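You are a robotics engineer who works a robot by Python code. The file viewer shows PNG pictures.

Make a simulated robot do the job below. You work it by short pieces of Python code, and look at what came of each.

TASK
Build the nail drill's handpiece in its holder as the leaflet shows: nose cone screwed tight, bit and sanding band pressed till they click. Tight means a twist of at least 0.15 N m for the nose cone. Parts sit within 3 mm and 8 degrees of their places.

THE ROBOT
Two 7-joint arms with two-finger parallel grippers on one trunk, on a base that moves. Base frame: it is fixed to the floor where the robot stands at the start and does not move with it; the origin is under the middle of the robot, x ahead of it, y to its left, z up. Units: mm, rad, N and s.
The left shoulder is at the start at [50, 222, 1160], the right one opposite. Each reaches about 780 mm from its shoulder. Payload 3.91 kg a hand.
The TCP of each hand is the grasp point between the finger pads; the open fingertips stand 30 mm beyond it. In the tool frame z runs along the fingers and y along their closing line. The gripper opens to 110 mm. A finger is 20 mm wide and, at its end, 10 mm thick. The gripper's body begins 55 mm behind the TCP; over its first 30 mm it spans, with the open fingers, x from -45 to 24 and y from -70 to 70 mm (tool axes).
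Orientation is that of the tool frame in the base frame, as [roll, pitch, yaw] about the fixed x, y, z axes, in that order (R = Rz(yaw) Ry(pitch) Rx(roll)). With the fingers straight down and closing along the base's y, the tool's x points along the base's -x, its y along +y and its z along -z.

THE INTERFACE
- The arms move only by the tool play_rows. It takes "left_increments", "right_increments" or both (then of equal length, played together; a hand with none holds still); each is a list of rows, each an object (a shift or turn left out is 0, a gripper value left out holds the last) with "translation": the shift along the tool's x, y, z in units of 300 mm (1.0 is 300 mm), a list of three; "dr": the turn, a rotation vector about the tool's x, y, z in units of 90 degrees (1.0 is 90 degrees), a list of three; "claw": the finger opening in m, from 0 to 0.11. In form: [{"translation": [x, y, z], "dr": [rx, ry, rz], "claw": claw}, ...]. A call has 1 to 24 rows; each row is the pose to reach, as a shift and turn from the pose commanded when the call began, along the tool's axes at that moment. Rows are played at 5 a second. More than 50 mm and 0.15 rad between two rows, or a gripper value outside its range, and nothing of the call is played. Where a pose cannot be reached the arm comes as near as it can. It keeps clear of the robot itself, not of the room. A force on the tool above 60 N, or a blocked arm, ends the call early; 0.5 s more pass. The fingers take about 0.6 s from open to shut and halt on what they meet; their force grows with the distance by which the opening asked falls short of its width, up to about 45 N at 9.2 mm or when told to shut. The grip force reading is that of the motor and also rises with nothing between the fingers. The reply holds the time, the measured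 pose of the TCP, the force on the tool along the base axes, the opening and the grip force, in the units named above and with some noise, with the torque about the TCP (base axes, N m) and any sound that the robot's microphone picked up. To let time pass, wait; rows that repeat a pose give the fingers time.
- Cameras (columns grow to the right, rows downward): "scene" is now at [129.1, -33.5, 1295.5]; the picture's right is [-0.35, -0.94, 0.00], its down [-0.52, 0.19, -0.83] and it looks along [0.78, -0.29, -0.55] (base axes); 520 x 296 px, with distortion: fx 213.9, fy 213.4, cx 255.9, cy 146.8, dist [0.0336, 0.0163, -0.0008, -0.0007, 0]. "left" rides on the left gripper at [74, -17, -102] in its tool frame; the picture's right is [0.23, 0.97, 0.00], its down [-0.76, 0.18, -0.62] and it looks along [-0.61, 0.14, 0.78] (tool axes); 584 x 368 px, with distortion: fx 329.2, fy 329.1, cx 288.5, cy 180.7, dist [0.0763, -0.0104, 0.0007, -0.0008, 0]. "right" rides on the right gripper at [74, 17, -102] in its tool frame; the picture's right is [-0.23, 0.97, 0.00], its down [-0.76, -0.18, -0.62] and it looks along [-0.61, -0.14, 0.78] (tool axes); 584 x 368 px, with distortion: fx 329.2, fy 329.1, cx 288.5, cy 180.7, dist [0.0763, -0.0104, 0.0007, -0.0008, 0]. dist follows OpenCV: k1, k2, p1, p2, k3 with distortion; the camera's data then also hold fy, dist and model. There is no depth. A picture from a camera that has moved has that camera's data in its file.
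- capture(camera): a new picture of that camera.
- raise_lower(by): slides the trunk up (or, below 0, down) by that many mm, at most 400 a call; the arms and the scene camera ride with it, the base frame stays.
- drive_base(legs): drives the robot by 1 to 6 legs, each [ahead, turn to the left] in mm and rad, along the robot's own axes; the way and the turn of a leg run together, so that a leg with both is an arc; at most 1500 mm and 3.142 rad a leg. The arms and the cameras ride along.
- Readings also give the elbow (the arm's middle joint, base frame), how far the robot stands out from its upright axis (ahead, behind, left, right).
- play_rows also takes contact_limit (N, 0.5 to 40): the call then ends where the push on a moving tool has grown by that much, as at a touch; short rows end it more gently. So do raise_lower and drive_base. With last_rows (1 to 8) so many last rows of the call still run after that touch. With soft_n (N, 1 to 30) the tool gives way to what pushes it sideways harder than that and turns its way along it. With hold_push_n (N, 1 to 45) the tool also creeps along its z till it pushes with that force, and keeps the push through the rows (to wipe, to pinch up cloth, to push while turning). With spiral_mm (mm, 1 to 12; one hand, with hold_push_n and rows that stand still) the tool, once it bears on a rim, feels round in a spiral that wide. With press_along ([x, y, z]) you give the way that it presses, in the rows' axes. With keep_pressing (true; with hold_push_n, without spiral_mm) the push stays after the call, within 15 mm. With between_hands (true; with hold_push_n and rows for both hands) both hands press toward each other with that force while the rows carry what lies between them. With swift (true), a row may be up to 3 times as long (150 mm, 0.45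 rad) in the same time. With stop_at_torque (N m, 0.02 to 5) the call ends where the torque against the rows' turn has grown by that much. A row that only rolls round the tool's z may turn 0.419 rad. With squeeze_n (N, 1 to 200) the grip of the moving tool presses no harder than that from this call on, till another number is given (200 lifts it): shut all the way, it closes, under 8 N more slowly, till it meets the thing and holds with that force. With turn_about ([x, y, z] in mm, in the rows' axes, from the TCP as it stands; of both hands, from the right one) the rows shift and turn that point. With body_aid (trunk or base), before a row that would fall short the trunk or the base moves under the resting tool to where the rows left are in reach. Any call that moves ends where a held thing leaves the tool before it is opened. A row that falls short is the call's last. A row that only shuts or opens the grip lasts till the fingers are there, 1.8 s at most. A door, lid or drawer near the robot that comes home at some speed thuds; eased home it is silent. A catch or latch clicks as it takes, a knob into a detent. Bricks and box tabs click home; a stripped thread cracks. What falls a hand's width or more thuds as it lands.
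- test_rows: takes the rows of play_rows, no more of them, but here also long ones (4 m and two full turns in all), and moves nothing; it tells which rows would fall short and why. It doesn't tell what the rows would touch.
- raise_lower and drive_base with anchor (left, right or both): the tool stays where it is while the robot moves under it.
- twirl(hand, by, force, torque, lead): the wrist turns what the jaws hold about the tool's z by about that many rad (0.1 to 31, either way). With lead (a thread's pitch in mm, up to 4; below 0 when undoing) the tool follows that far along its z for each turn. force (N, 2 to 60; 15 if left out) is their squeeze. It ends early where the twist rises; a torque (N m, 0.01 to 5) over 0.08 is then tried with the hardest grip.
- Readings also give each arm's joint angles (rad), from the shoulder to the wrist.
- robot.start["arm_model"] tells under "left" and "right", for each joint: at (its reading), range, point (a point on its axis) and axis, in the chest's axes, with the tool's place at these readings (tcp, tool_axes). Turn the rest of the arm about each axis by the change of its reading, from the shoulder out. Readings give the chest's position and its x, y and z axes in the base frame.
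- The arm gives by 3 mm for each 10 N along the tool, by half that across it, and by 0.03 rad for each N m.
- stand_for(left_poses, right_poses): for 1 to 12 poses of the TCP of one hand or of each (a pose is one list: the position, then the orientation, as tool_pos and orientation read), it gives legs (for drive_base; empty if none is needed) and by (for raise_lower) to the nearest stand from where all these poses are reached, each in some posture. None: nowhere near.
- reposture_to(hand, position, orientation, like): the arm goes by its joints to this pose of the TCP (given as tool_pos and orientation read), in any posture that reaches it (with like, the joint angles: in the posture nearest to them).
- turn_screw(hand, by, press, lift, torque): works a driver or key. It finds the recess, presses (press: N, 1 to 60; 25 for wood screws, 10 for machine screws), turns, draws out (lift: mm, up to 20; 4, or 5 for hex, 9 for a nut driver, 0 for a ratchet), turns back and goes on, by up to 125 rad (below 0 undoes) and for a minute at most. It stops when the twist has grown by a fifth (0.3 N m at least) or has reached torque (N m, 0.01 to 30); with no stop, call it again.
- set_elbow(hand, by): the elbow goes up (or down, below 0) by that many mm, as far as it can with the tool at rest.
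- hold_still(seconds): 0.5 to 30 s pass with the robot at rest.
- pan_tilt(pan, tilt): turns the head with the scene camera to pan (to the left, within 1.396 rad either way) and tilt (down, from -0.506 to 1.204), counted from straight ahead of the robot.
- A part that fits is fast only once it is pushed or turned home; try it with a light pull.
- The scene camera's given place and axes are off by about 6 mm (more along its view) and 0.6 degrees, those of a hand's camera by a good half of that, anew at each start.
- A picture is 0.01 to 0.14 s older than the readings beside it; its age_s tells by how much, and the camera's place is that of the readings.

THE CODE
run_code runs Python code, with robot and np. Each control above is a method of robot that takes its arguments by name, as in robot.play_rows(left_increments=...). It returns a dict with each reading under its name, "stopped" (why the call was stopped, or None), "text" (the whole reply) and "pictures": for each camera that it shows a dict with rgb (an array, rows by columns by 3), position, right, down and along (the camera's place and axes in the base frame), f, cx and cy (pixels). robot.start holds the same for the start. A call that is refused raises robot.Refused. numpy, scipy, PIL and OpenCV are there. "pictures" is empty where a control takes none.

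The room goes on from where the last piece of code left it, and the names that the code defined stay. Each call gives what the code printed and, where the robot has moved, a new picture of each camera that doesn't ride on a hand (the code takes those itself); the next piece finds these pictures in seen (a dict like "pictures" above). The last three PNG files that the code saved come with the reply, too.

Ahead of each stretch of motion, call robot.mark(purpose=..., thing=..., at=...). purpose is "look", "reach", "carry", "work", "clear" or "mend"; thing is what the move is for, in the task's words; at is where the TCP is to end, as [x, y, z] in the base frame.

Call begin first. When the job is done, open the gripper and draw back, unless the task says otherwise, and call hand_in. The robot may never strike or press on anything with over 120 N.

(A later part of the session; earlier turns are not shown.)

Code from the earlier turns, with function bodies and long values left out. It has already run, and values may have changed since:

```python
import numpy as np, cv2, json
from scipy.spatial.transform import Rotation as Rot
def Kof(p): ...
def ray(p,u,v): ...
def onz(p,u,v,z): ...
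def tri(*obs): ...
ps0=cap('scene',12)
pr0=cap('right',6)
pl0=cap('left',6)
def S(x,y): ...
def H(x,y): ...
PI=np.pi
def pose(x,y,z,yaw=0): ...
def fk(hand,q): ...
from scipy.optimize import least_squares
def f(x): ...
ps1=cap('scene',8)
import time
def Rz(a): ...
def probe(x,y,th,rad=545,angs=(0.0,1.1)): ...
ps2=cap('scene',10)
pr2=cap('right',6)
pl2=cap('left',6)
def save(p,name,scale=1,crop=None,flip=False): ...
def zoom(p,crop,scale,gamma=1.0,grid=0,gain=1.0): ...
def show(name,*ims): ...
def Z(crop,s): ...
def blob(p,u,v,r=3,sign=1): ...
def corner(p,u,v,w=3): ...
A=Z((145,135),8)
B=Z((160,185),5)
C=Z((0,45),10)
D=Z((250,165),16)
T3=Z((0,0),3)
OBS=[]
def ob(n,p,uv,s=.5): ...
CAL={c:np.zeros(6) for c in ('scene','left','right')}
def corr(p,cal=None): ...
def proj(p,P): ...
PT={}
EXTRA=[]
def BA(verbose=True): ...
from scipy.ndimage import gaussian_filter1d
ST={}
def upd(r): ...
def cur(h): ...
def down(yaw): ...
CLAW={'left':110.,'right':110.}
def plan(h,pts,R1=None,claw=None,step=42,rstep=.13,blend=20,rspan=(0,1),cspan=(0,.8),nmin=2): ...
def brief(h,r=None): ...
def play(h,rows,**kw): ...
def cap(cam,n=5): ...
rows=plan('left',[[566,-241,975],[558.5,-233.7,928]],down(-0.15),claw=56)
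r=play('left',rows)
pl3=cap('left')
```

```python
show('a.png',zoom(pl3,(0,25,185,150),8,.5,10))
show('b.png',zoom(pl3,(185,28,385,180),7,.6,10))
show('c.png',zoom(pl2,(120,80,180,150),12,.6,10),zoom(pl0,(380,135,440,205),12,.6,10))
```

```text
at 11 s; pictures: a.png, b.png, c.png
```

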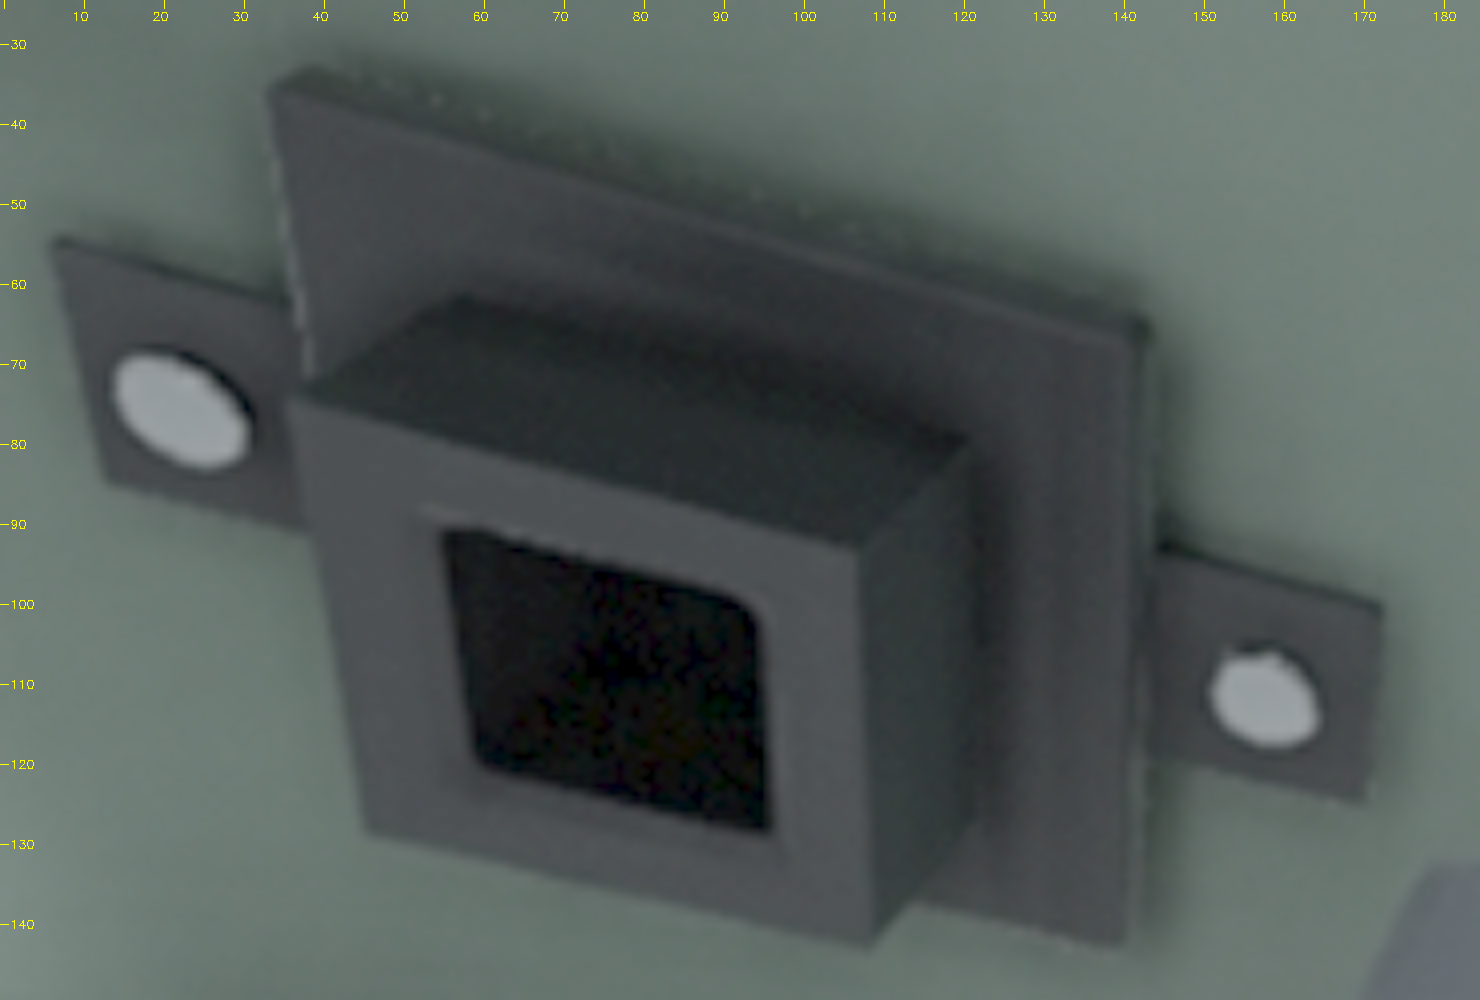

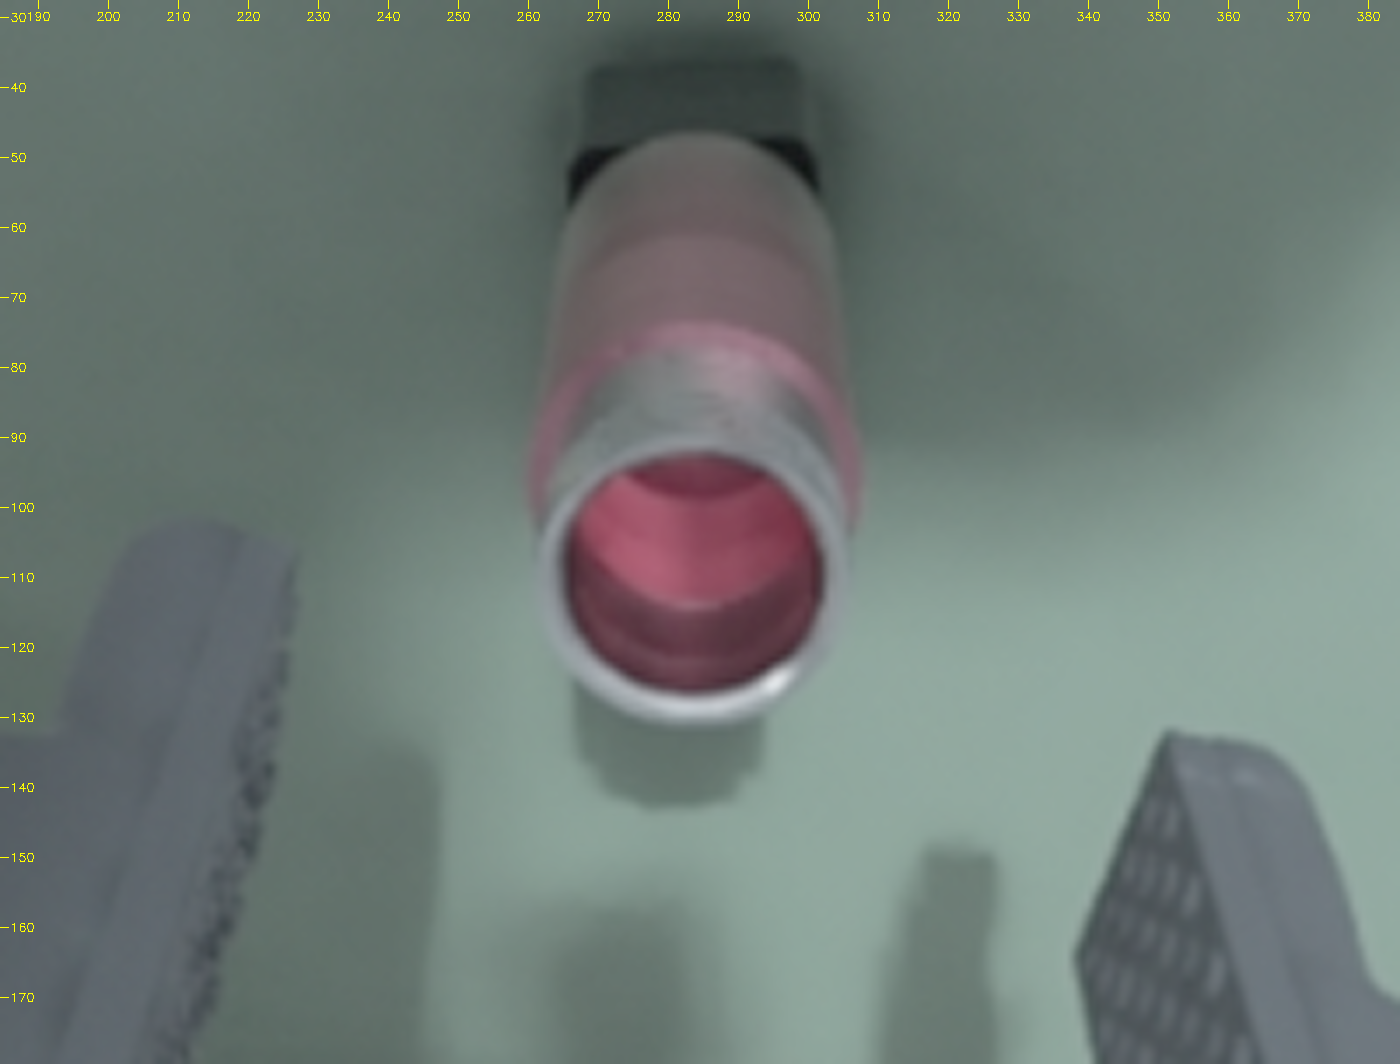

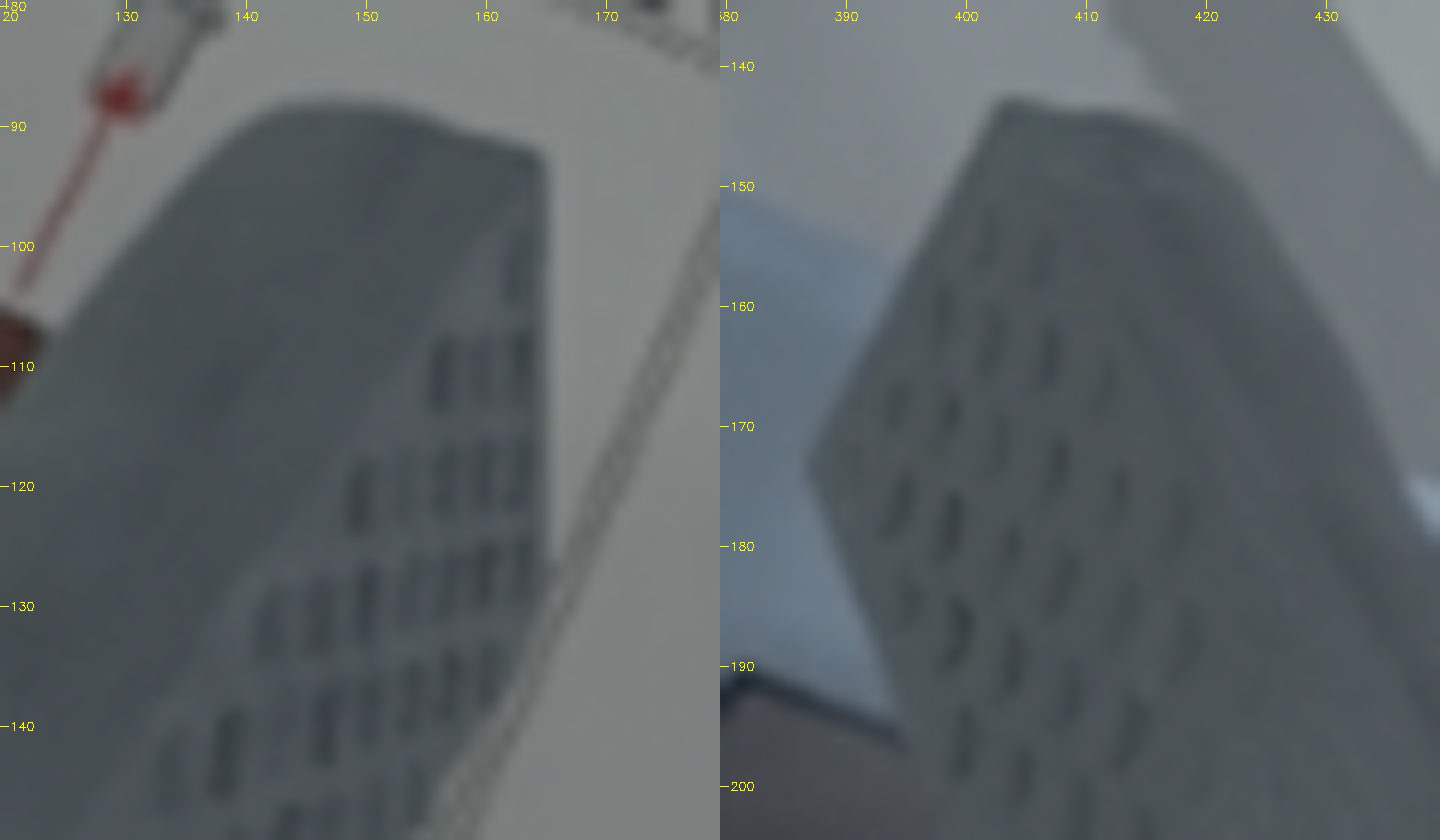

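```python
def mount(p):
    t,R=p['tcp'];q=dict(p);Ri=R.inv()
    q['position']=Ri.apply(p['position']-t)
    for k in ('right','down','along'): q[k]=Ri.apply(p[k])
    return q
pr3=cap('right')
MT={'left':mount(pl3),'right':mount(pr3)}
for h in MT: print(h,[MT[h][k].round(4) for k in ('position','right','down','along')])
A=Z((0,25),8);B=Z((185,28),7);C=Z((120,80),12);D=Z((380,135),12)
FING=[('left',(10,-28.35,30),B(299,553)),('left',(10,28.35,30),B(1168,727)),('left',(-10,28.35,30),B(1073,958)),
('left',(10,-55.05,30),C(546,151)),('left',(-10,-55.05,30),C(552,580)),('left',(10,55.05,30),D(1000-720,94)),('left',(-10,55.05,30),D(803-720,470))]
for h,P_,uv in FING: print(P_,(proj(corr(MT[h]),P_)[0]-uv).round(1),(proj(MT[h],P_)[0]-uv).round(1))
EXTRA[:]=[lambda cal,pt: np.concatenate([(proj(corr(MT[h],cal),P_)[0]-uv)/.7 for h,P_,uv in FING])]
ob('sR',pl3,blob(pl3,*A(182,410),11),.4);ob('sL',pl3,blob(pl3,*A(1265,701),9),.4)
ob('btop',pl3,B(693,573));ob('bF',pl3,B(799,57));ob('bR',pl3,B(586,66))
ob('bs',pl3,blob(pl3,444,215.5,7),.5)
OBS[:]=[o for o in OBS if not(o[0]=='bs' and o[1] is pl0)]
A2=Z((145,135),8)
for n,a,b in (('hFR',(287,396),(761,226)),('hFL',(860,548),(614,234)),('hBL',(876,950),(617,116)),('hBR',(362,832),(752,108))):
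    ob(n,pl3,A(*a));ob(n,ps2,A2(*b),.7)
_=BA()
show('c.png',zoom(pr2,(135,135,195,205),12,.6,10),zoom(pr2,(400,78,460,148),12,.6,10))
```

```text
left [array([  76.0857,  -17.0802, -101.5823]), array([ 0.2279,  0.9737, -0.0009]), array([-0.7613,  0.1776, -0.6236]), array([-0.6069,  0.1428,  0.7818])]
right [array([  73.9595,   17.0764, -101.3639]), array([-0.2274,  0.9738,  0.0013]), array([-0.7623, -0.1772, -0.6224]), array([-0.6059, -0.1424,  0.7826])]
(10, -28.35, 30) [ 1.2 -4.2] [-0.1 -4.9]
(10, 28.35, 30) [-1.4 -2.8] [ 1.3 -3.1]
(-10, 28.35, 30) [-1.6 -1.7] [ 0.6 -1. ]
(10, -55.05, 30) [-0.1 -4. ] [-3.5 -5. ]
(-10, -55.05, 30) [-0.5  0.8] [-3.4  1.1]
(10, 55.05, 30) [ 0.6 -2.6] [ 5.  -2.7]
(-10, 55.05, 30) [-0.6 -1.3] [ 3.2 -0.4]
scene [  2.5   2.7 -13.8] [-0.76  0.5   0.21] +- [1.5 2.2 1.3] [0.22 0.14 0.13]
left [ 0.1  0.5 -4.6] [0.38 0.08 0.01] +- [0.4 0.5 0.5] [0.18 0.12 0.1 ]
right [-0.8 -1.2  3.2] [ 0.42 -0.13 -0.07] +- [1.6 1.9 1.2] [0.21 0.18 0.12]
LBL [ 713.4 -138.7  782.5] [1.2 0.9 1.5] [('s', -0.2, 0.0), ('s', 0.0, -0.2), ('l', 0.1, 0.9), ('l', -0.1, -0.7)]
LBR [ 655.4 -556.6  778.4] [6.  4.5 7.7] [('s', -0.0, -0.0), ('s', 0.0, 0.0)]
LTR [ 801.6 -576.3 1042.9] [9.7 5.3 4.8] [('s', -0.0, -0.0), ('s', 0.0, 0.0)]
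bF [ 542.7 -225.4  781.1] [0.6 0.4 1.4] [('r', -0.2, 0.2), ('l', 0.2, -0.3), ('s', 0.1, -0.3), ('s', -0.4, 0.1), ('l', -0.0, 0.0)]
bR [ 545.6 -246.9  780.5] [0.6 0.4 1.4] [('r', -0.1, 0.0), ('l', -0.0, -0.3), ('s', -0.0, -0.0), ('l', 0.1, 0.2)]
band [ 787.2 -663.3  807.9] [3.9 0.8 3.6] [('r', -0.0, -0.0), ('s', -0.0, -0.1)]
bit [ 758.2 -658.1  814.9] [3.5 0.8 3.5] [('r', 0.0, 0.0), ('s', 0.0, 0.2)]
bs [709.4 -55.6 779. ] [1.7 1.5 2.1] [('l', -0.3, -0.4), ('s', 0.3, -0.0), ('s', -0.4, 0.5), ('l', 0.5, 0.8)]
btop [ 555.4 -234.6  873.5] [0.6 0.3 1.2] [('s', -0.0, 0.2), ('l', 0.0, -0.1), ('s', 0.3, 0.0), ('l', 0.0, 0.1)]
cone [ 486.2 -537.   844.4] [2.  1.5 2.6] [('s', 0.1, -0.0), ('r', 0.1, -0.0), ('s', -0.0, -0.1)]
fa [ 698.7 -402.6  820.9] [1.1 0.6 2.1] [('l', -0.0, -0.0), ('s', -0.1, 0.0), ('s', -0.1, 0.0)]
hBL [ 623.8 -363.1  813.2] [2.3 1.9 3.4] [('l', -0.0, 0.0), ('s', 0.0, 0.2)]
hBR [ 615.5 -405.1  812.2] [1.8 2.1 2.9] [('l', -0.0, 0.0), ('s', 0.0, 0.1)]
hFL [ 582.4 -353.4  814.3] [1.6 1.7 3.3] [('l', 0.0, -0.0), ('s', -0.0, -0.2)]
hFR [ 575.5 -397.5  809.9] [1.3 2.  2.9] [('l', 0.0, -0.1), ('s', -0.0, -0.5)]
mot [ 468.8 -592.5  830.1] [2.1 2.  2.9] [('s', 0.0, 0.0), ('r', -0.0, 0.1), ('s', -0.1, 0.2)]
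rBL [ 809.7 -646.1  793.7] [4.1 0.9 3.8] [('r', -0.0, -0.0), ('s', -0.0, -0.1)]
rFL [ 709.8 -628.8  794. ] [2.9 0.9 3.4] [('r', 0.0, 0.0), ('s', 0.0, 0.2)]
ring [ 573.9 -573.   781.3] [1.  0.7 1.5] [('s', 0.2, 0.0), ('r', 0.0, -0.0), ('s', 0.1, 0.3), ('r', 0.1, 0.1)]
sL [ 609.7 -334.   784.2] [0.8 0.5 1.4] [('s', -0.1, -0.0), ('r', -0.0, -0.1), ('s', -0.0, -0.6), ('l', -0.0, 0.0)]
sR [ 589.5 -426.2  783.8] [0.5 0.5 1. ] [('s', 0.1, -0.1), ('r', -0.0, -0.0), ('s', 0.0, -0.2), ('r', 0.0, -0.1), ('l', 0.0, 0.1)]
sp [ 727.  -652.9  827.6] [2.2 0.8 2.4] [('r', -0.0, -0.0), ('s', -0.0, 0.0), ('s', -0.0, -0.1)]
yel [ 519.8 -397.1  795.4] [1.9 0.8 2.5] [('s', 0.3, -0.0), ('r', 0.1, 0.1), ('s', -0.0, 0.4)]
at 11 s; pictures: c.png
```

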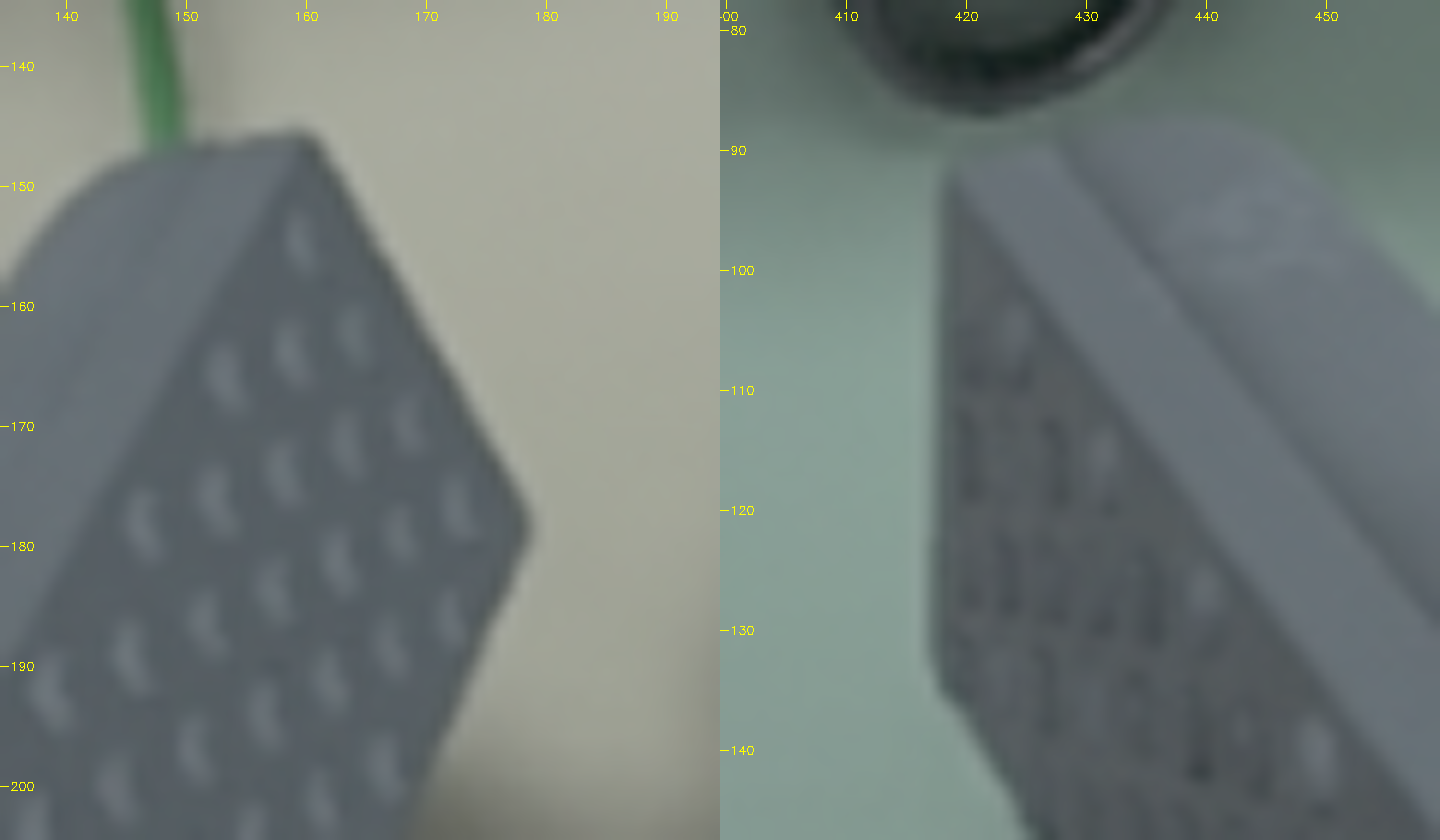

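```python
for i in range(4):
    rr=robot.capture(camera='left');print(rr.keys(),rr['pictures']['left']['position'],rr['pictures']['left']['along'])
s0=robot.start
pl0['tcp']=(np.array(s0['left_tool_pos']),Rot.from_euler('xyz',s0['left_orientation']))
pr0['tcp']=(np.array(s0['right_tool_pos']),Rot.from_euler('xyz',s0['right_orientation']))
pl2['tcp']=(np.array([649.4,-313.8,1064.0]),Rot.from_euler('xyz',[-3.141,0.001,-3.069]))
pr2['tcp']=(np.array([497.9,-705.0,1036.7]),Rot.from_euler('xyz',[-3.14,-0.001,-3.071]))
for p in (pl0,pl2,pl3,pr0,pr2,pr3):
    m=mount(p);print([m[k].round(4) for k in ('position','right','down','along')],p['position'])
print(ST['text'])
```

```text
dict_keys(['stopped', 'text', 'taken', 'pictures']) [ 480.8 -238.5 1028.7] [ 0.6193  0.0503 -0.7835]
dict_keys(['stopped', 'text', 'taken', 'pictures']) [ 480.8 -238.5 1028.7] [ 0.6193  0.0503 -0.7835]
dict_keys(['stopped', 'text', 'taken', 'pictures']) [ 480.8 -238.5 1028.7] [ 0.6193  0.0503 -0.7835]
dict_keys(['stopped', 'text', 'taken', 'pictures']) [ 480.8 -238.5 1028.7] [ 0.6193  0.0503 -0.7835]
[array([  74.5653,  -19.0798, -102.338 ]), array([0.2296, 0.9733, 0.0007]), array([-0.7614,  0.18  , -0.6228]), array([-0.6063,  0.1424,  0.7823])] [ 363.3  -22.7 1164.9]
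[array([  72.7549,  -16.1183, -101.6633]), array([ 0.2275,  0.9738, -0.0022]), array([-0.7624,  0.1767, -0.6225]), array([-0.6058,  0.1432,  0.7826])] [ 577.9 -335.1 1165.6]
[array([  76.0857,  -17.0802, -101.5823]), array([ 0.2279,  0.9737, -0.0009]), array([-0.7613,  0.1776, -0.6236]), array([-0.6069,  0.1428,  0.7818])] [ 480.8 -238.5 1028.7]
[array([  73.9107,   18.1166, -101.8893]), array([-0.2262,  0.9741,  0.0016]), array([-0.7614, -0.1759, -0.624 ]), array([-0.6075, -0.1423,  0.7815])] [ 183.8 -365.9 1138.2]
[array([  74.0964,   16.6998, -101.3527]), array([-0.2256,  0.9742, -0.0014]), array([-0.7616, -0.1773, -0.6233]), array([-0.6075, -0.1395,  0.782 ])] [ 422.9 -693.4 1138.1]
[array([  73.9595,   17.0764, -101.3639]), array([-0.2274,  0.9738,  0.0013]), array([-0.7623, -0.1772, -0.6224]), array([-0.6059, -0.1424,  0.7826])] [ 423.  -693.1 1138.1]
time: 11.0
left_tool_pos: [558.3, -233.0, 926.9]
left_orientation: [3.141, -0.003, 2.99]
left_ft_force: [-1.4, -0.3, -0.6]
left_wrist_torque: [0.03, -0.01, 0.03]
left_finger_gap: 56.7
left_grasp_force: 0.0
left_joint angles: [1.686, 0.543, -1.85, 2.061, -1.583, 1.332, -1.861]
left_elbow: [497.7, 42.8, 1185.8]
right_tool_pos: [498.1, -704.7, 1036.8]
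right_orientation: [3.141, 0.001, -3.069]
right_ft_force: [-0.6, 0.5, 0.2]
right_wrist_torque: [0.0, -0.02, 0.0]
right_finger_gap: 110.2
right_grasp_force: 0.0
right_joint angles: [0.808, 1.918, -0.677, 2.316, -1.288, 1.527, -2.639]
right_elbow: [249.4, -847.2, 1232.7]
left joints allow a turn about the tool's z of: [1.047, -4.887]
trunk travel left (down, up): [-402.0, 80.0]
robot x, y, heading: [214.1, -342.1, 0.077]
stands out: [399.0, 293.0, 423.0, 576.0]
chest position: [213.0, -338.8, 1159.8]
chest axes: [[0.9973, 0.0728, 0.0], [-0.0728, 0.9973, 0.0001], [0.0, -0.0001, 1.0]]
head pan, tilt: [-0.36, 0.972]
at 11 s; pictures: none, as the robot has not moved
```

```python
def nommount(h):
    s=1 if h=='left' else -1
    al=np.array([-0.6066,s*0.1418,0.7822]);al/=np.linalg.norm(al);ri=np.array([al[1],-al[0],0]);ri/=np.linalg.norm(ri)
    q={k:v for k,v in pl0.items() if k in('f','fy','cx','cy','dist')}
    q.update(position=np.array([74.1,-s*17.2,-101.7]),right=ri,down=np.cross(al,ri),along=al,cam=h);return q
MT={h:nommount(h) for h in ('left','right')}
def place(m,t,R):
    q=dict(m);q['position']=t+R.apply(m['position'])
    for k in ('right','down','along'): q[k]=R.apply(m[k])
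    return q
def fuse(p):
    if p.get('fused'): return p
    m=MT[p['cam']];Mw=np.stack([p['right'],p['down'],p['along']],1);Mm=np.stack([m['right'],m['down'],m['along']],1)
    Rc=Rot.from_matrix(Mw@Mm.T);t,R=p['tcp'];R=R*Rot.from_rotvec((R.inv()*Rc).as_rotvec()/2)
    t=(t+p['position']-R.apply(m['position']))/2
    p.update(place(m,t,R));p['tcp']=(t,R);p['fused']=True;return p
for p in (pl0,pl2,pl3,pr0,pr2,pr3): fuse(p)
_cap=cap
def cap(cam,n=6):
    q=_cap(cam,n);return q if cam=='scene' else fuse(q)
def tcam(p):
    q=corr(MT[p['cam']]);q['rgb']=p['rgb'];return q
def corrp(p,cal=None,d=None):
    d=p.get('dp',np.zeros(6)) if d is None else d
    q=corr(p,cal);c=p['tcp'][0] if 'tcp' in p else p['position'];R=Rot.from_rotvec(d[3:]).as_matrix()
    q['position']=c+d[:3]+R@(q['position']-c)
    for k in ('right','down','along'): q[k]=R@q[k]
    if 'tcp' in p: q['tcp']=(c+d[:3],Rot.from_rotvec(d[3:])*p['tcp'][1])
    return q
C=Z((135,135),12);D=Z((400,78),12)
FING+=[('right',(10,-55.1,30),C(311,127)),('right',(-10,-55.1,30),C(538,527)),('right',(10,55.1,30),D(943-720,163)),('right',(-10,55.1,30),D(925-720,660))]
FG=np.array([0.,0.,0.])
def BA(verbose=True,only=None):
    names=sorted({o[0] for o in OBS});cams=list(CAL);pics=list({id(o[1]):o[1] for o in OBS}.values());nn=18+3*len(names)
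    x0=np.concatenate([CAL[c] for c in cams]+[PT[m] if m in PT else tri(*[(corr(p),*uv) for n,p,uv,s in OBS if n==m])[0] for m in names]+[p.get('dp',np.zeros(6)) for p in pics]+[FG])
    sg={'scene':np.array([4,4,8,.008,.008,.008]),'left':np.array([2,2,4,.004,.004,.004])};sg['right']=sg['left']
    sp=np.array([.5,.5,.5,.0013,.0013,.0013])
    grp=[[i for i,o in enumerate(OBS) if o[1] is p] for p in pics];UV=np.array([o[2] for o in OBS]);SG=np.array([o[3] for o in OBS])[:,None]
    def un(x): return {c:x[6*i:6*i+6] for i,c in enumerate(cams)},{m:x[18+3*i:21+3*i] for i,m in enumerate(names)},x[nn:-3].reshape(-1,6),x[-3:]
    def fing(cal,fg):
        mm={h:corr(MT[h],cal) for h in MT}
        return np.array([proj(mm[h],np.array(P_)+np.sign(P_)*fg)[0]-uv for h,P_,uv in FING])
    def f(x):
        cal,pt,dp,fg=un(x);res=np.zeros((len(OBS),2))
        for p,g,d in zip(pics,grp,dp): res[g]=proj(corrp(p,cal,d),[pt[OBS[i][0]] for i in g])
        return np.concatenate([((res-UV)/SG).ravel()]+[cal[c]/sg[c] for c in cams]+[(dp/sp).ravel(),fing(cal,fg).ravel()/.5,fg/[.5,.3,1.]]+[e(cal,pt) for e in EXTRA])
    s=least_squares(f,x0,loss='soft_l1',f_scale=1.5,x_scale='jac',max_nfev=15);cal,pt,dp,fg=un(s.x);CAL.update(cal);PT.update(pt);FG[:]=fg
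    for p,d in zip(pics,dp): p['dp']=d
    sd=np.sqrt(np.diag(np.linalg.inv(s.jac.T@s.jac)));cs,pss,_,fs=un(sd)
    if verbose:
        for c in cams: print(c,cal[c][:3].round(1),np.degrees(cal[c][3:]).round(2),'+-',cs[c][:3].round(1),np.degrees(cs[c][3:]).round(2))
        print('fg',fg.round(2),fs.round(2),fing(cal,fg).round(1).tolist())
        for m in names:
            if only is None or m in only: print(m,pt[m].round(1),pss[m].round(1),[ (o[1]['cam'][0],)+tuple((s.fun[2*i:2*i+2]*o[3]).round(1).tolist()) for i,o in enumerate(OBS) if o[0]==m])
    return s
def holdergeo(cal,pt):
    c=[pt[k] for k in ('hFR','hFL','hBL','hBR')];m=np.mean(c,0)
    return np.r_[[(k[2]-m[2])/.1 for k in c],(pt['sL'][2]-pt['sR'][2])/.1,(m-(pt['sL']+pt['sR'])/2)[:2]/.2,(pt['bF'][2]-pt['bR'][2])/.1]
EXTRA[:]=[holdergeo]
t=time.time();_=BA();print(time.time()-t)
q=corrp(pl3);print(q['tcp'][0],q['tcp'][1].as_euler('xyz'),q['tcp'][1].inv().apply(PT['btop']-q['tcp'][0]))
```

```text
scene [  2.5   2.8 -13.5] [-0.77  0.5   0.22] +- [1.9 2.4 1.9] [0.24 0.17 0.14]
left [ 0.4  0.2 -5.3] [0.39 0.1  0.  ] +- [0.4 1.  1.5] [0.21 0.15 0.1 ]
right [ 0.6 -1.9  3.5] [ 0.42 -0.1  -0.03] +- [0.5 1.  1.4] [0.16 0.14 0.09]
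fg [-0.59 -0.15 -1.88] [0.12 0.28 1.5 ] [[1.4, -0.9], [-0.6, 0.2], [-0.1, -0.3], [-0.3, -0.5], [-0.6, 2.2], [1.9, 0.4], [1.7, 0.1], [2.1, 0.1], [1.5, -0.6], [-0.2, 0.1], [0.7, -0.5]]
LBL [ 713.2 -138.6  781.7] [1.4 1.  2.3] [('s', -0.2, 0.1), ('s', 0.0, 0.0), ('l', 0.0, 0.4), ('l', -0.1, -0.3)]
LBR [ 655.3 -556.6  778.1] [6.1 4.6 7.9] [('s', 0.0, -0.0), ('s', -0.0, 0.0)]
LTR [ 801.3 -576.3 1042.6] [9.7 5.4 5.2] [('s', 0.0, -0.1), ('s', 0.0, -0.0)]
bF [ 542.9 -225.2  780.5] [0.9 0.6 2. ] [('r', -0.3, 0.0), ('l', 0.2, -0.1), ('s', 0.0, -0.3), ('s', -0.4, 0.1), ('l', -0.1, 0.0)]
bR [ 545.5 -246.7  780.5] [0.9 0.6 2. ] [('r', -0.1, 0.0), ('l', -0.3, -0.1), ('s', -0.2, -0.0), ('l', 0.2, 0.1)]
band [ 786.8 -662.9  807.7] [4.2 1.2 4.2] [('r', -0.1, 0.0), ('s', -0.1, -0.1)]
bit [ 757.8 -657.7  814.7] [3.7 1.1 4. ] [('r', -0.1, 0.1), ('s', -0.1, 0.2)]
bs [708.9 -55.7 778.9] [1.8 1.4 2.5] [('l', -0.2, 0.0), ('s', 0.2, 0.1), ('s', -0.3, 0.5), ('l', 0.2, 0.2)]
btop [ 555.7 -234.4  873.1] [0.9 0.5 2. ] [('s', -0.1, 0.1), ('l', -0.0, 0.1), ('s', 0.3, -0.0), ('l', -0.1, -0.0)]
cone [ 486.1 -536.8  843.9] [2.1 1.6 2.9] [('s', 0.0, 0.1), ('r', -0.1, 0.0), ('s', -0.0, -0.1)]
fa [ 698.  -403.3  820.9] [1.5 0.8 2.8] [('l', 0.1, 0.1), ('s', 0.2, 0.1), ('s', 0.2, -0.0)]
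hBL [ 624.5 -363.6  812.3] [1.1 0.7 1.9] [('l', 0.0, -0.1), ('s', 0.2, 0.0)]
hBR [ 615.6 -405.2  812.3] [1.  0.8 1.9] [('l', -0.0, 0.0), ('s', 0.0, -0.1)]
hFL [ 583.3 -354.4  812.3] [0.9 0.7 1.9] [('l', 0.1, -0.2), ('s', 0.4, -0.3)]
hFR [ 574.8 -396.3  812.2] [0.9 0.8 1.9] [('l', -0.4, 0.3), ('s', -0.5, -0.7)]
mot [ 468.7 -592.3  829.5] [2.2 2.1 3.2] [('s', -0.1, 0.1), ('r', -0.1, 0.2), ('s', -0.1, 0.3)]
rBL [ 809.3 -645.7  793.5] [4.4 1.2 4.4] [('r', -0.1, 0.0), ('s', -0.1, -0.1)]
rFL [ 709.4 -628.3  793.9] [3.  1.1 4. ] [('r', -0.1, 0.1), ('s', -0.0, 0.2)]
ring [ 573.5 -572.5  781.4] [1.  0.8 2.2] [('s', 0.1, 0.1), ('r', 0.1, 0.1), ('s', 0.1, 0.3), ('r', -0.1, 0.0)]
sL [ 609.8 -334.   784. ] [1.  0.6 1.9] [('s', -0.2, -0.0), ('r', -0.1, -0.1), ('s', -0.0, -0.6), ('l', 0.1, -0.1)]
sR [ 589.4 -426.   784. ] [0.9 0.8 1.9] [('s', -0.0, -0.1), ('r', -0.1, 0.2), ('s', 0.0, -0.2), ('r', -0.0, -0.2), ('l', 0.2, -0.1)]
sp [ 726.6 -652.5  827.5] [2.4 1.  3. ] [('r', -0.1, 0.0), ('s', -0.1, 0.1), ('s', -0.0, -0.2)]
yel [ 519.7 -396.9  795.2] [2.  0.9 2.9] [('s', 0.2, 0.0), ('r', 0.0, 0.2), ('s', -0.0, 0.4)]
1.3503305912017822
[ 557.10768669 -232.66332197  926.93339752] [ 3.14006698 -0.00286246  2.99005264] [ 0.99168345 -2.06078831 53.82109566]
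at 11 s; pictures: none, as the robot has not moved
```

```python
A=Z((0,25),8)
q=corrp(pl3)
print([onz(q,*A(*a),810.5).round(1) for a in ((440,527),(759,600),(774,835),(476,765))])
EST={'left':corrp(pl3)['tcp'],'right':pr3['tcp']}
meas=cur
def plan_from(h): return EST[h]
import inspect
_plan=plan
def plan(h,*a,**k):
    global cur
    cur=plan_from
    try: return _plan(h,*a,**k)
    finally: cur=meas
def play(h,rows,**kw):
    r=upd(robot.play_rows(**{h+'_increments':rows},**kw))
    for w in rows:
        if 'claw' in w: CLAW[h]=w['claw']*1000
    t,R=EST[h];w=rows[-1]
    if r['stopped'] or any(k in kw for k in('hold_push_n','soft_n')): EST[h]=meas(h)
    else: EST[h]=(t+R.apply(np.array(w.get('translation',[0,0,0]))*300),R*Rot.from_rotvec(np.array(w.get('dr',[0,0,0]))*PI/2))
    brief(h,r);m=meas(h);print('  meas-est',(m[0]-EST[h][0]).round(1),(m[1]*EST[h][1].inv()).as_rotvec().round(4));return r
rows=plan('left',[[555.5,-234.5,905],[555.5,-234.5,856]],down(-0.15),claw=36,step=30)
r=play('left',rows)
pl4=cap('left')
show('a.png',zoom(pl4,(150,40,430,280),4,.7,20))
```

```text
[array([ 585.8, -389.4,  810.5]), array([ 590. , -365.3,  810.5]), array([ 613.7, -370.6,  810.5]), array([ 608.7, -394.3,  810.5])]
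t 12.4 stop None pos [557.6, -233.9, 855.1] ori [3.141, 0.004, 2.992] F [-0.5, -0.2, 0.3] T [-0.02, 0.03, -0.02] gap 35.8 grip 0.0 q [1.545, 0.506, -1.944, 2.0, -1.766, 1.23, -1.831]
  >> ["left joints allow a turn about the tool's z of: [1.222, -4.887]"]
  meas-est [ 2.1  0.6 -0.9] [-0.     -0.004   0.0004]
at 12 s; pictures: scene, a.png
```

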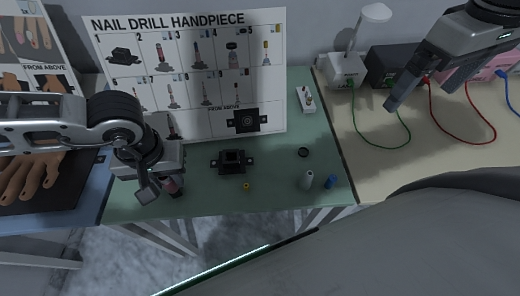

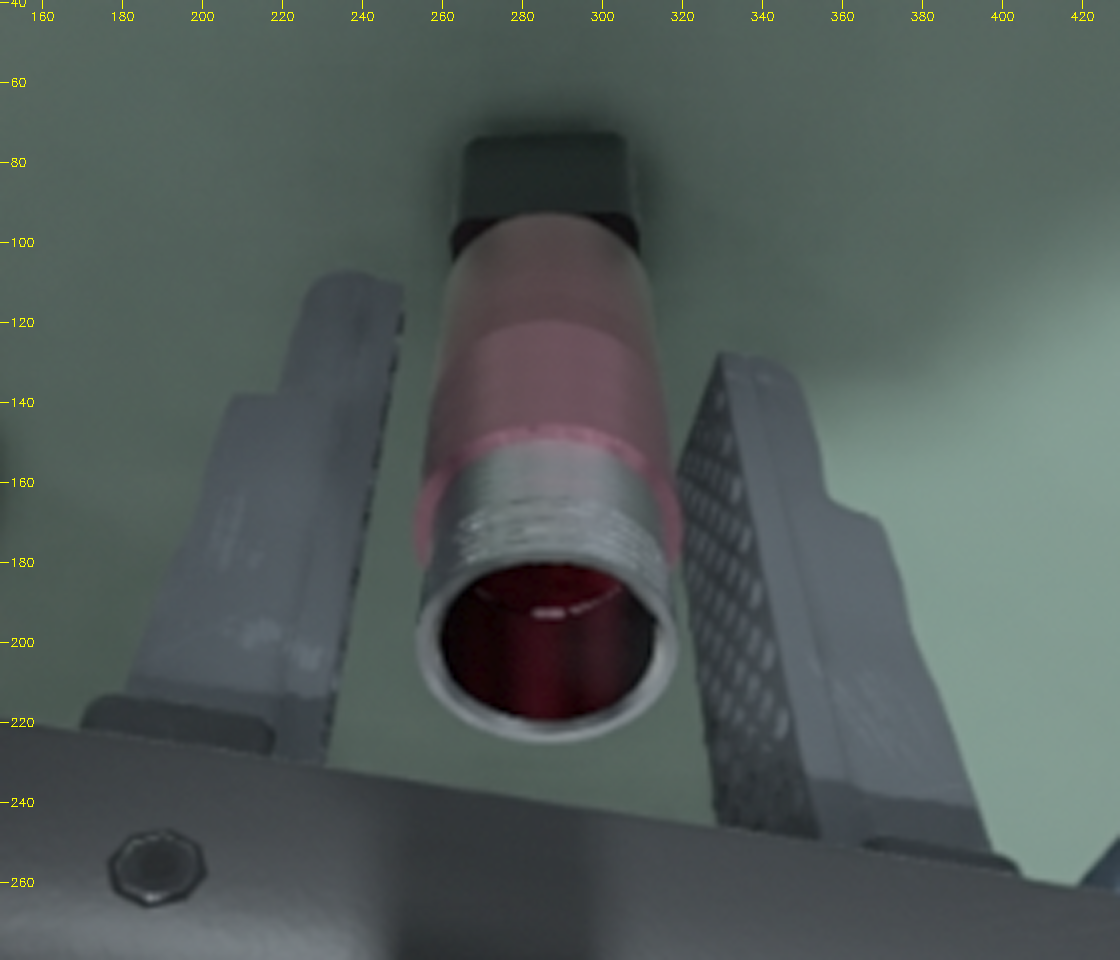

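```python
from scipy.ndimage import map_coordinates
def circ(c,r,a,R=None):
    P_=np.stack([r*np.cos(a),r*np.sin(a),0*a],1)
    return np.array(c)+(P_ if R is None else R.apply(P_))
def edges(rgb,uv,nr,w=3.,sign=0,chan=None):
    ts=np.arange(-w-1,w+1.01,.2);pts=uv[:,None,:]+ts[None,:,None]*nr[:,None,:]
    pr=np.stack([map_coordinates(rgb[...,c].astype(float),[pts[...,1],pts[...,0]],order=3,mode='nearest') for c in range(3)],-1)
    g=gaussian_filter1d(pr,2.5,axis=1,order=1)*5
    if chan is not None: m=g@np.array(chan,float)*(sign or 1)
    elif sign: m=g.mean(-1)*sign
    else: m=np.linalg.norm(g,axis=-1)
    m[:,:5]=-1e9;m[:,-5:]=-1e9;k=m.argmax(1)
    return uv+ts[k][:,None]*nr,m.max(1)
def fitcirc(q,c,r,w=3,sign=0,arc=(0,2*PI),chan=None,fixr=False,R=None,n=60):
    a=np.linspace(*arc,n,endpoint=False);x=np.array([c[0],c[1],r],float);z=c[2]
    def model(x):
        rr=r if fixr else x[2]
        uv=proj(q,circ([x[0],x[1],z],rr,a,R));tg=proj(q,circ([x[0],x[1],z],rr,a+.01,R))-uv;nr=np.stack([tg[:,1],-tg[:,0]],1);nr/=np.linalg.norm(nr,axis=1)[:,None]
        nr*=np.sign(((uv-proj(q,[x[0],x[1],z]))*nr).sum(1))[:,None];return uv,nr
    for ww in (w,max(1.2,w*.6),1.2):
        uv,nr=model(x);e,m=edges(q['rgb'],uv,nr,ww,sign,chan);wt=np.clip(m/max(np.median(m),1e-3),0,1)
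        s=least_squares(lambda x:((model(x)[0]-e)*nr).sum(1)*wt,x,loss='cauchy',f_scale=.4);x=s.x
    cc=np.array([x[0],x[1],z]);return dict(c=cc,r=r if fixr else x[2],uv=proj(q,cc)[0],rms=float(np.sqrt(np.median(s.fun**2))),pts=model(x)[0],e=e)
def pf(n,f): print(n,f['c'].round(2),'r',round(f['r'],2),'uv',f['uv'].round(1),'rms',round(f['rms'],2))
def draw(im,crop,s,uv,col=(0,255,0),line=False):
    xy=((np.atleast_2d(uv)-crop[:2]+.5)*s-.5)
    if line: cv2.polylines(im,[(xy*16).astype(np.int32)],False,col,1,cv2.LINE_AA,4)
    else:
        for p in xy: cv2.circle(im,(int(round(p[0])),int(round(p[1]))),1,col,-1)
    return im
B=Z((150,40),4)
q=corrp(pl4);f4=fitcirc(q,onz(q,*B(549,642),873.),9.5,sign=1);pf('4',f4)
f3=fitcirc(corrp(pl3),PT['btop'],9.5,sign=1);pf('3',f3)
f0=fitcirc(corrp(pl0),PT['btop'],9.5,sign=1);pf('0',f0)
OBS[:]=[o for o in OBS if not(o[0]=='btop' and o[1]['cam']=='left')]
ob('btop',pl4,f4['uv'],.3);ob('btop',pl3,f3['uv'],.3);ob('btop',pl0,f0['uv'],.3)
ob('bF',pl4,B(626,130),.7);ob('bR',pl4,B(465,137),.7)
FING+=[('left',(10,-17.95,30),B(404,285)),('left',(10,17.95,30),B(722,350))]
FING[:3]=[(h,(P_[0],np.sign(P_[1])*28.1,30),uv) for h,P_,uv in FING[:3]]
_=BA(only=['btop','bF','bR','sL','sR','hFL'])
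q=corrp(pl4);print(q['tcp'][0],q['tcp'][1].as_euler('xyz'),[q['tcp'][1].inv().apply(PT[k]-q['tcp'][0]).round(2) for k in ('btop','bF','bR')])
```

```text
4 [ 556.71 -234.77  873.  ] r 9.82 uv [286.4 200.7] rms 0.13
3 [ 556.06 -234.43  873.11] r 10.07 uv [283.5 110.1] rms 0.15
0 [ 556.11 -234.54  873.11] r 9.73 uv [ 18.3 103.7] rms 0.19
scene [  2.9   4.  -15.5] [-0.59  0.49  0.28] +- [1.9 2.4 1.6] [0.23 0.17 0.13]
left [ 0.6 -1.1 -8.2] [0.05 0.12 0.02] +- [0.4 0.7 1.1] [0.14 0.12 0.09]
right [ 1.4 -3.5  2.8] [ 0.1  -0.2  -0.09] +- [0.4 0.7 1. ] [0.12 0.14 0.08]
fg [-0.34  0.88 -0.43] [0.1  0.22 0.97] [[0.7, -0.8], [-1.0, 0.2], [-0.5, -0.4], [-0.0, -0.1], [-0.3, 2.4], [0.7, 0.2], [0.5, -0.2], [0.1, 0.1], [0.0, -0.2], [-0.4, 0.1], [0.4, -0.0], [-0.1, -0.3], [-0.2, 0.3]]
bF [ 542.3 -225.   781.4] [0.7 0.5 1.5] [('r', -0.0, -0.1), ('l', 0.3, -0.1), ('s', -0.1, -0.1), ('s', -0.4, 0.2), ('l', -0.1, -0.0), ('l', -0.4, 0.2)]
bR [ 545.  -246.7  781.3] [0.7 0.5 1.5] [('r', 0.0, -0.1), ('l', -0.4, -0.1), ('s', -0.0, 0.0), ('l', -0.1, 0.1), ('l', 0.5, 0.1)]
btop [ 554.9 -234.4  874.6] [0.7 0.4 1.4] [('s', -0.1, 0.1), ('s', 0.2, -0.0), ('l', 0.0, -0.0), ('l', -0.1, 0.0), ('l', 0.0, 0.0)]
hFL [ 582.8 -354.7  813.5] [0.8 0.6 1.4] [('l', 0.1, -0.0), ('s', 0.5, -0.3)]
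sL [ 609.3 -334.1  785.5] [0.8 0.5 1.4] [('s', -0.1, -0.1), ('r', -0.1, -0.1), ('s', -0.0, -0.6), ('l', 0.0, -0.1)]
sR [ 588.7 -426.1  785.5] [0.8 0.7 1.4] [('s', 0.1, -0.1), ('r', -0.1, 0.1), ('s', 0.0, -0.2), ('r', 0.1, -0.1), ('l', 0.1, -0.0)]
[ 557.20120089 -234.4374468   855.95179579] [3.14126624 0.00488371 2.99190639] [array([  2.22,  -0.31, -18.68]), array([16.5 ,  7.13, 74.52]), array([ 10.58, -14.  ,  74.55])]
at 12 s; pictures: none, as the robot has not moved
```

```python
def row(h,d=(0,0,0),claw=None,rv=(0,0,0)):
    R=EST[h][1];w={'translation':(R.inv().apply(np.array(d,float))/300).tolist(),'dr':(R.inv().apply(np.array(rv,float))/(PI/2)).tolist()}
    if claw is not None: w['claw']=claw/1000
    return w
r=play('left',[row('left',(-1.5,0,0),0),row('left',(-1.5,0,0),0)],squeeze_n=30)
pl5=cap('left')
if r['left_grasp_force']>15 and 18<r['left_finger_gap']<28:
    EST['left']=(pl5['tcp'][0],EST['left'][1])
    robot.mark(purpose='carry',thing='handpiece body into the holder',at=[599.5,-380.5,862])
    t0=EST['left'][0]
    rows=plan('left',[t0+[0,0,58],[599.3,-380.2,914],[599.3,-380.2,896]],down(-0.494),rspan=(.15,.9),blend=25)
    r=play('left',rows)
    pl6=cap('left');ps6=cap('scene',8)
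    show('a.png',zoom(pl6,(150,0,430,260),4,.55,20))
```

```text
t 13.3 stop None pos [555.5, -234.7, 856.2] ori [3.141, 0.004, 2.992] F [-0.8, -0.3, 0.2] T [0.01, 0.02, 0.01] gap 26.1 grip 26.6 q [1.543, 0.504, -1.944, 2.005, -1.77, 1.23, -1.824]
  >> ["left joints allow a turn about the tool's z of: [1.222, -4.887]"]
  meas-est [ 1.5 -0.2  0.2] [-0.     -0.004   0.0004]
t 15.2 stop None pos [599.8, -378.8, 897.9] ori [-3.139, 0.003, 2.655] F [0.1, -0.5, -1.6] T [0.0, -0.03, 0.03] gap 26.1 grip 26.4 q [1.569, 0.035, -1.808, 1.553, -1.569, 1.328, -2.185]
  >> ["left joints allow a turn about the tool's z of: [0.698, -5.236]"]
  meas-est [0.5 1.4 1.9] [-0.0037 -0.0014  0.0074]
at 15 s; pictures: scene, a.png
```

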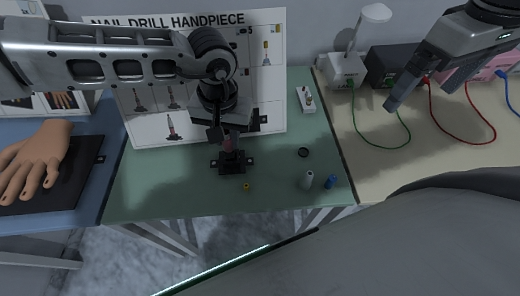

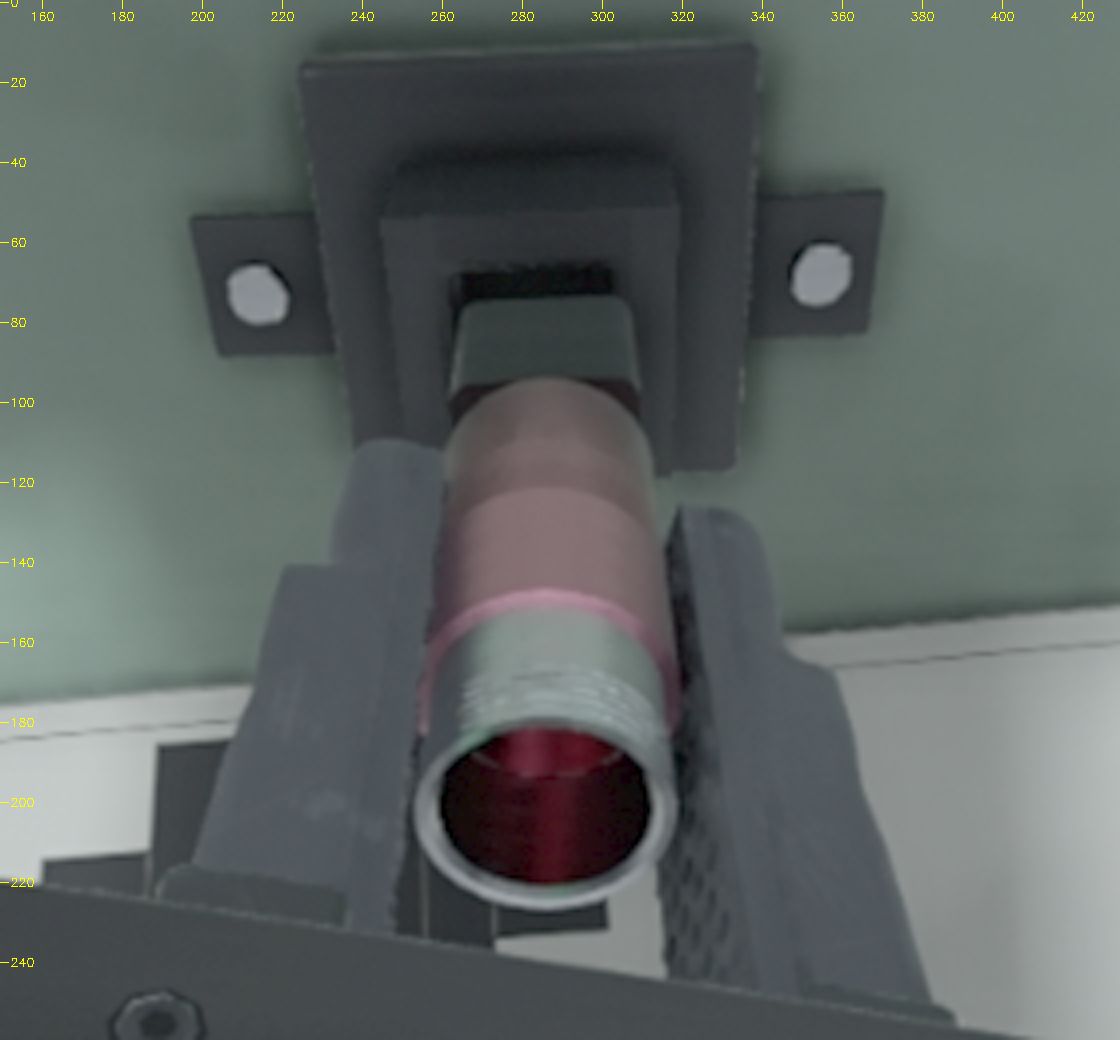

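```python
B=Z((150,0),4)
ob('sR',pl6,blob(pl6,*B(258,293),11),.3);ob('sL',pl6,blob(pl6,*B(822,274),11),.3)
ob('hFR',pl6,B(383,221),.7);ob('hFL',pl6,B(680,204),.7);ob('hBL',pl6,B(670,477),.7)
_=BA(only=['btop','bF','bR','sL','sR','hFL','hFR','hBL','hBR'])
q=corrp(pl6);t,R=q['tcp'];print(t,R.as_euler('xyz'))
q4=corrp(pl4);zb=q4['tcp'][1].inv().apply(PT['bF']-q4['tcp'][0])[2];zt=q4['tcp'][1].inv().apply(PT['btop']-q4['tcp'][0])[2]
tc=tcam(pl6);f=fitcirc(tc,onz(tc,*B(545,803),zt),9.8,sign=1);pf('top in tool',f)
c1=onz(tc,*B(626,293),zb);c2=onz(tc,*B(463,300),zb);print(c1,c2,zb)
w1=t+R.apply(c1);w2=t+R.apply(c2);e=(w1-w2);e[2]=0;L=np.linalg.norm(e);n=np.array([e[1],-e[0],0])/L
print('foot',(w1+w2)/2+n*11.2,L,np.degrees(np.arctan2(n[1],n[0])),'top',t+R.apply(f['c']))
HC=(PT['sL']+PT['sR'])/2;e=PT['sL']-PT['sR'];print('holder',HC,np.degrees(np.arctan2(-e[0],e[1])))
show('a.png',zoom(pl6,(235,40,335,115),12,.5,10),)
show('b.png',zoom(pl4,(235,40,335,115),12,.5,10),)
```

```text
scene [  2.8   4.1 -15.4] [-0.59  0.48  0.29] +- [1.8 2.4 1.6] [0.23 0.17 0.13]
left [ 0.6 -1.2 -8.1] [0.03 0.14 0.02] +- [0.3 0.7 1.1] [0.14 0.12 0.08]
right [ 1.3 -3.5  2.8] [ 0.1  -0.19 -0.09] +- [0.4 0.7 1. ] [0.11 0.12 0.08]
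fg [-0.34  0.87 -0.44] [0.1  0.22 0.97] [[0.7, -0.8], [-1.0, 0.2], [-0.5, -0.4], [-0.0, -0.1], [-0.3, 2.4], [0.7, 0.2], [0.5, -0.2], [0.1, 0.1], [0.0, -0.2], [-0.4, 0.1], [0.4, -0.0], [-0.1, -0.2], [-0.2, 0.3]]
bF [ 542.4 -224.9  781.3] [0.7 0.4 1.5] [('r', -0.0, -0.1), ('l', 0.3, -0.1), ('s', -0.1, -0.1), ('s', -0.4, 0.2), ('l', -0.0, -0.0), ('l', -0.4, 0.2)]
bR [ 545.1 -246.6  781.3] [0.7 0.4 1.5] [('r', -0.0, -0.1), ('l', -0.4, -0.1), ('s', -0.0, 0.0), ('l', -0.0, 0.1), ('l', 0.5, 0.1)]
btop [ 554.9 -234.3  874.6] [0.7 0.3 1.4] [('s', -0.0, 0.1), ('s', 0.3, -0.0), ('l', 0.0, -0.0), ('l', -0.1, 0.0), ('l', 0.0, 0.0)]
hBL [ 624.1 -364.   813.6] [0.8 0.5 1.4] [('l', -0.2, -0.0), ('s', 0.4, -0.0), ('l', 0.6, 0.0)]
hBR [ 615.1 -405.4  813.6] [0.8 0.6 1.4] [('l', 0.0, -0.0), ('s', 0.1, -0.1)]
hFL [ 582.8 -354.6  813.6] [0.7 0.5 1.4] [('l', 0.1, -0.0), ('s', 0.5, -0.3), ('l', 0.0, -0.1)]
hFR [ 574.1 -395.9  813.6] [0.7 0.5 1.4] [('l', 0.2, 0.3), ('s', -0.6, -0.6), ('l', -0.8, -0.7)]
sL [ 609.2 -333.9  785.4] [0.7 0.4 1.4] [('s', -0.1, -0.0), ('r', -0.0, -0.1), ('s', -0.1, -0.6), ('l', 0.1, -0.2), ('l', -0.0, 0.1)]
sR [ 588.8 -426.   785.4] [0.7 0.5 1.4] [('s', 0.1, -0.1), ('r', -0.1, 0.1), ('s', 0.0, -0.2), ('r', 0.1, -0.1), ('l', 0.0, -0.1), ('l', 0.1, 0.1)]
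[ 600.12293131 -378.09803143  897.76484997] [-3.13904322  0.00368781  2.6547199 ]
top in tool [  1.54  -0.35 -18.62] r 9.88 uv [285.9 202. ] rms 0.15
[16.201007    7.47003451 74.57062391] [ 10.04586391 -14.43236389  74.57062391] 74.57062391110091
foot [ 597.99695229 -377.69815364  823.15545382] 22.75070710437024 -12.199563502864926 top [ 598.56169948 -377.61338609  916.3785825 ]
holder [ 599.00757174 -379.95689633  785.42412332] -12.529345822783595
at 15 s; pictures: a.png, b.png
```

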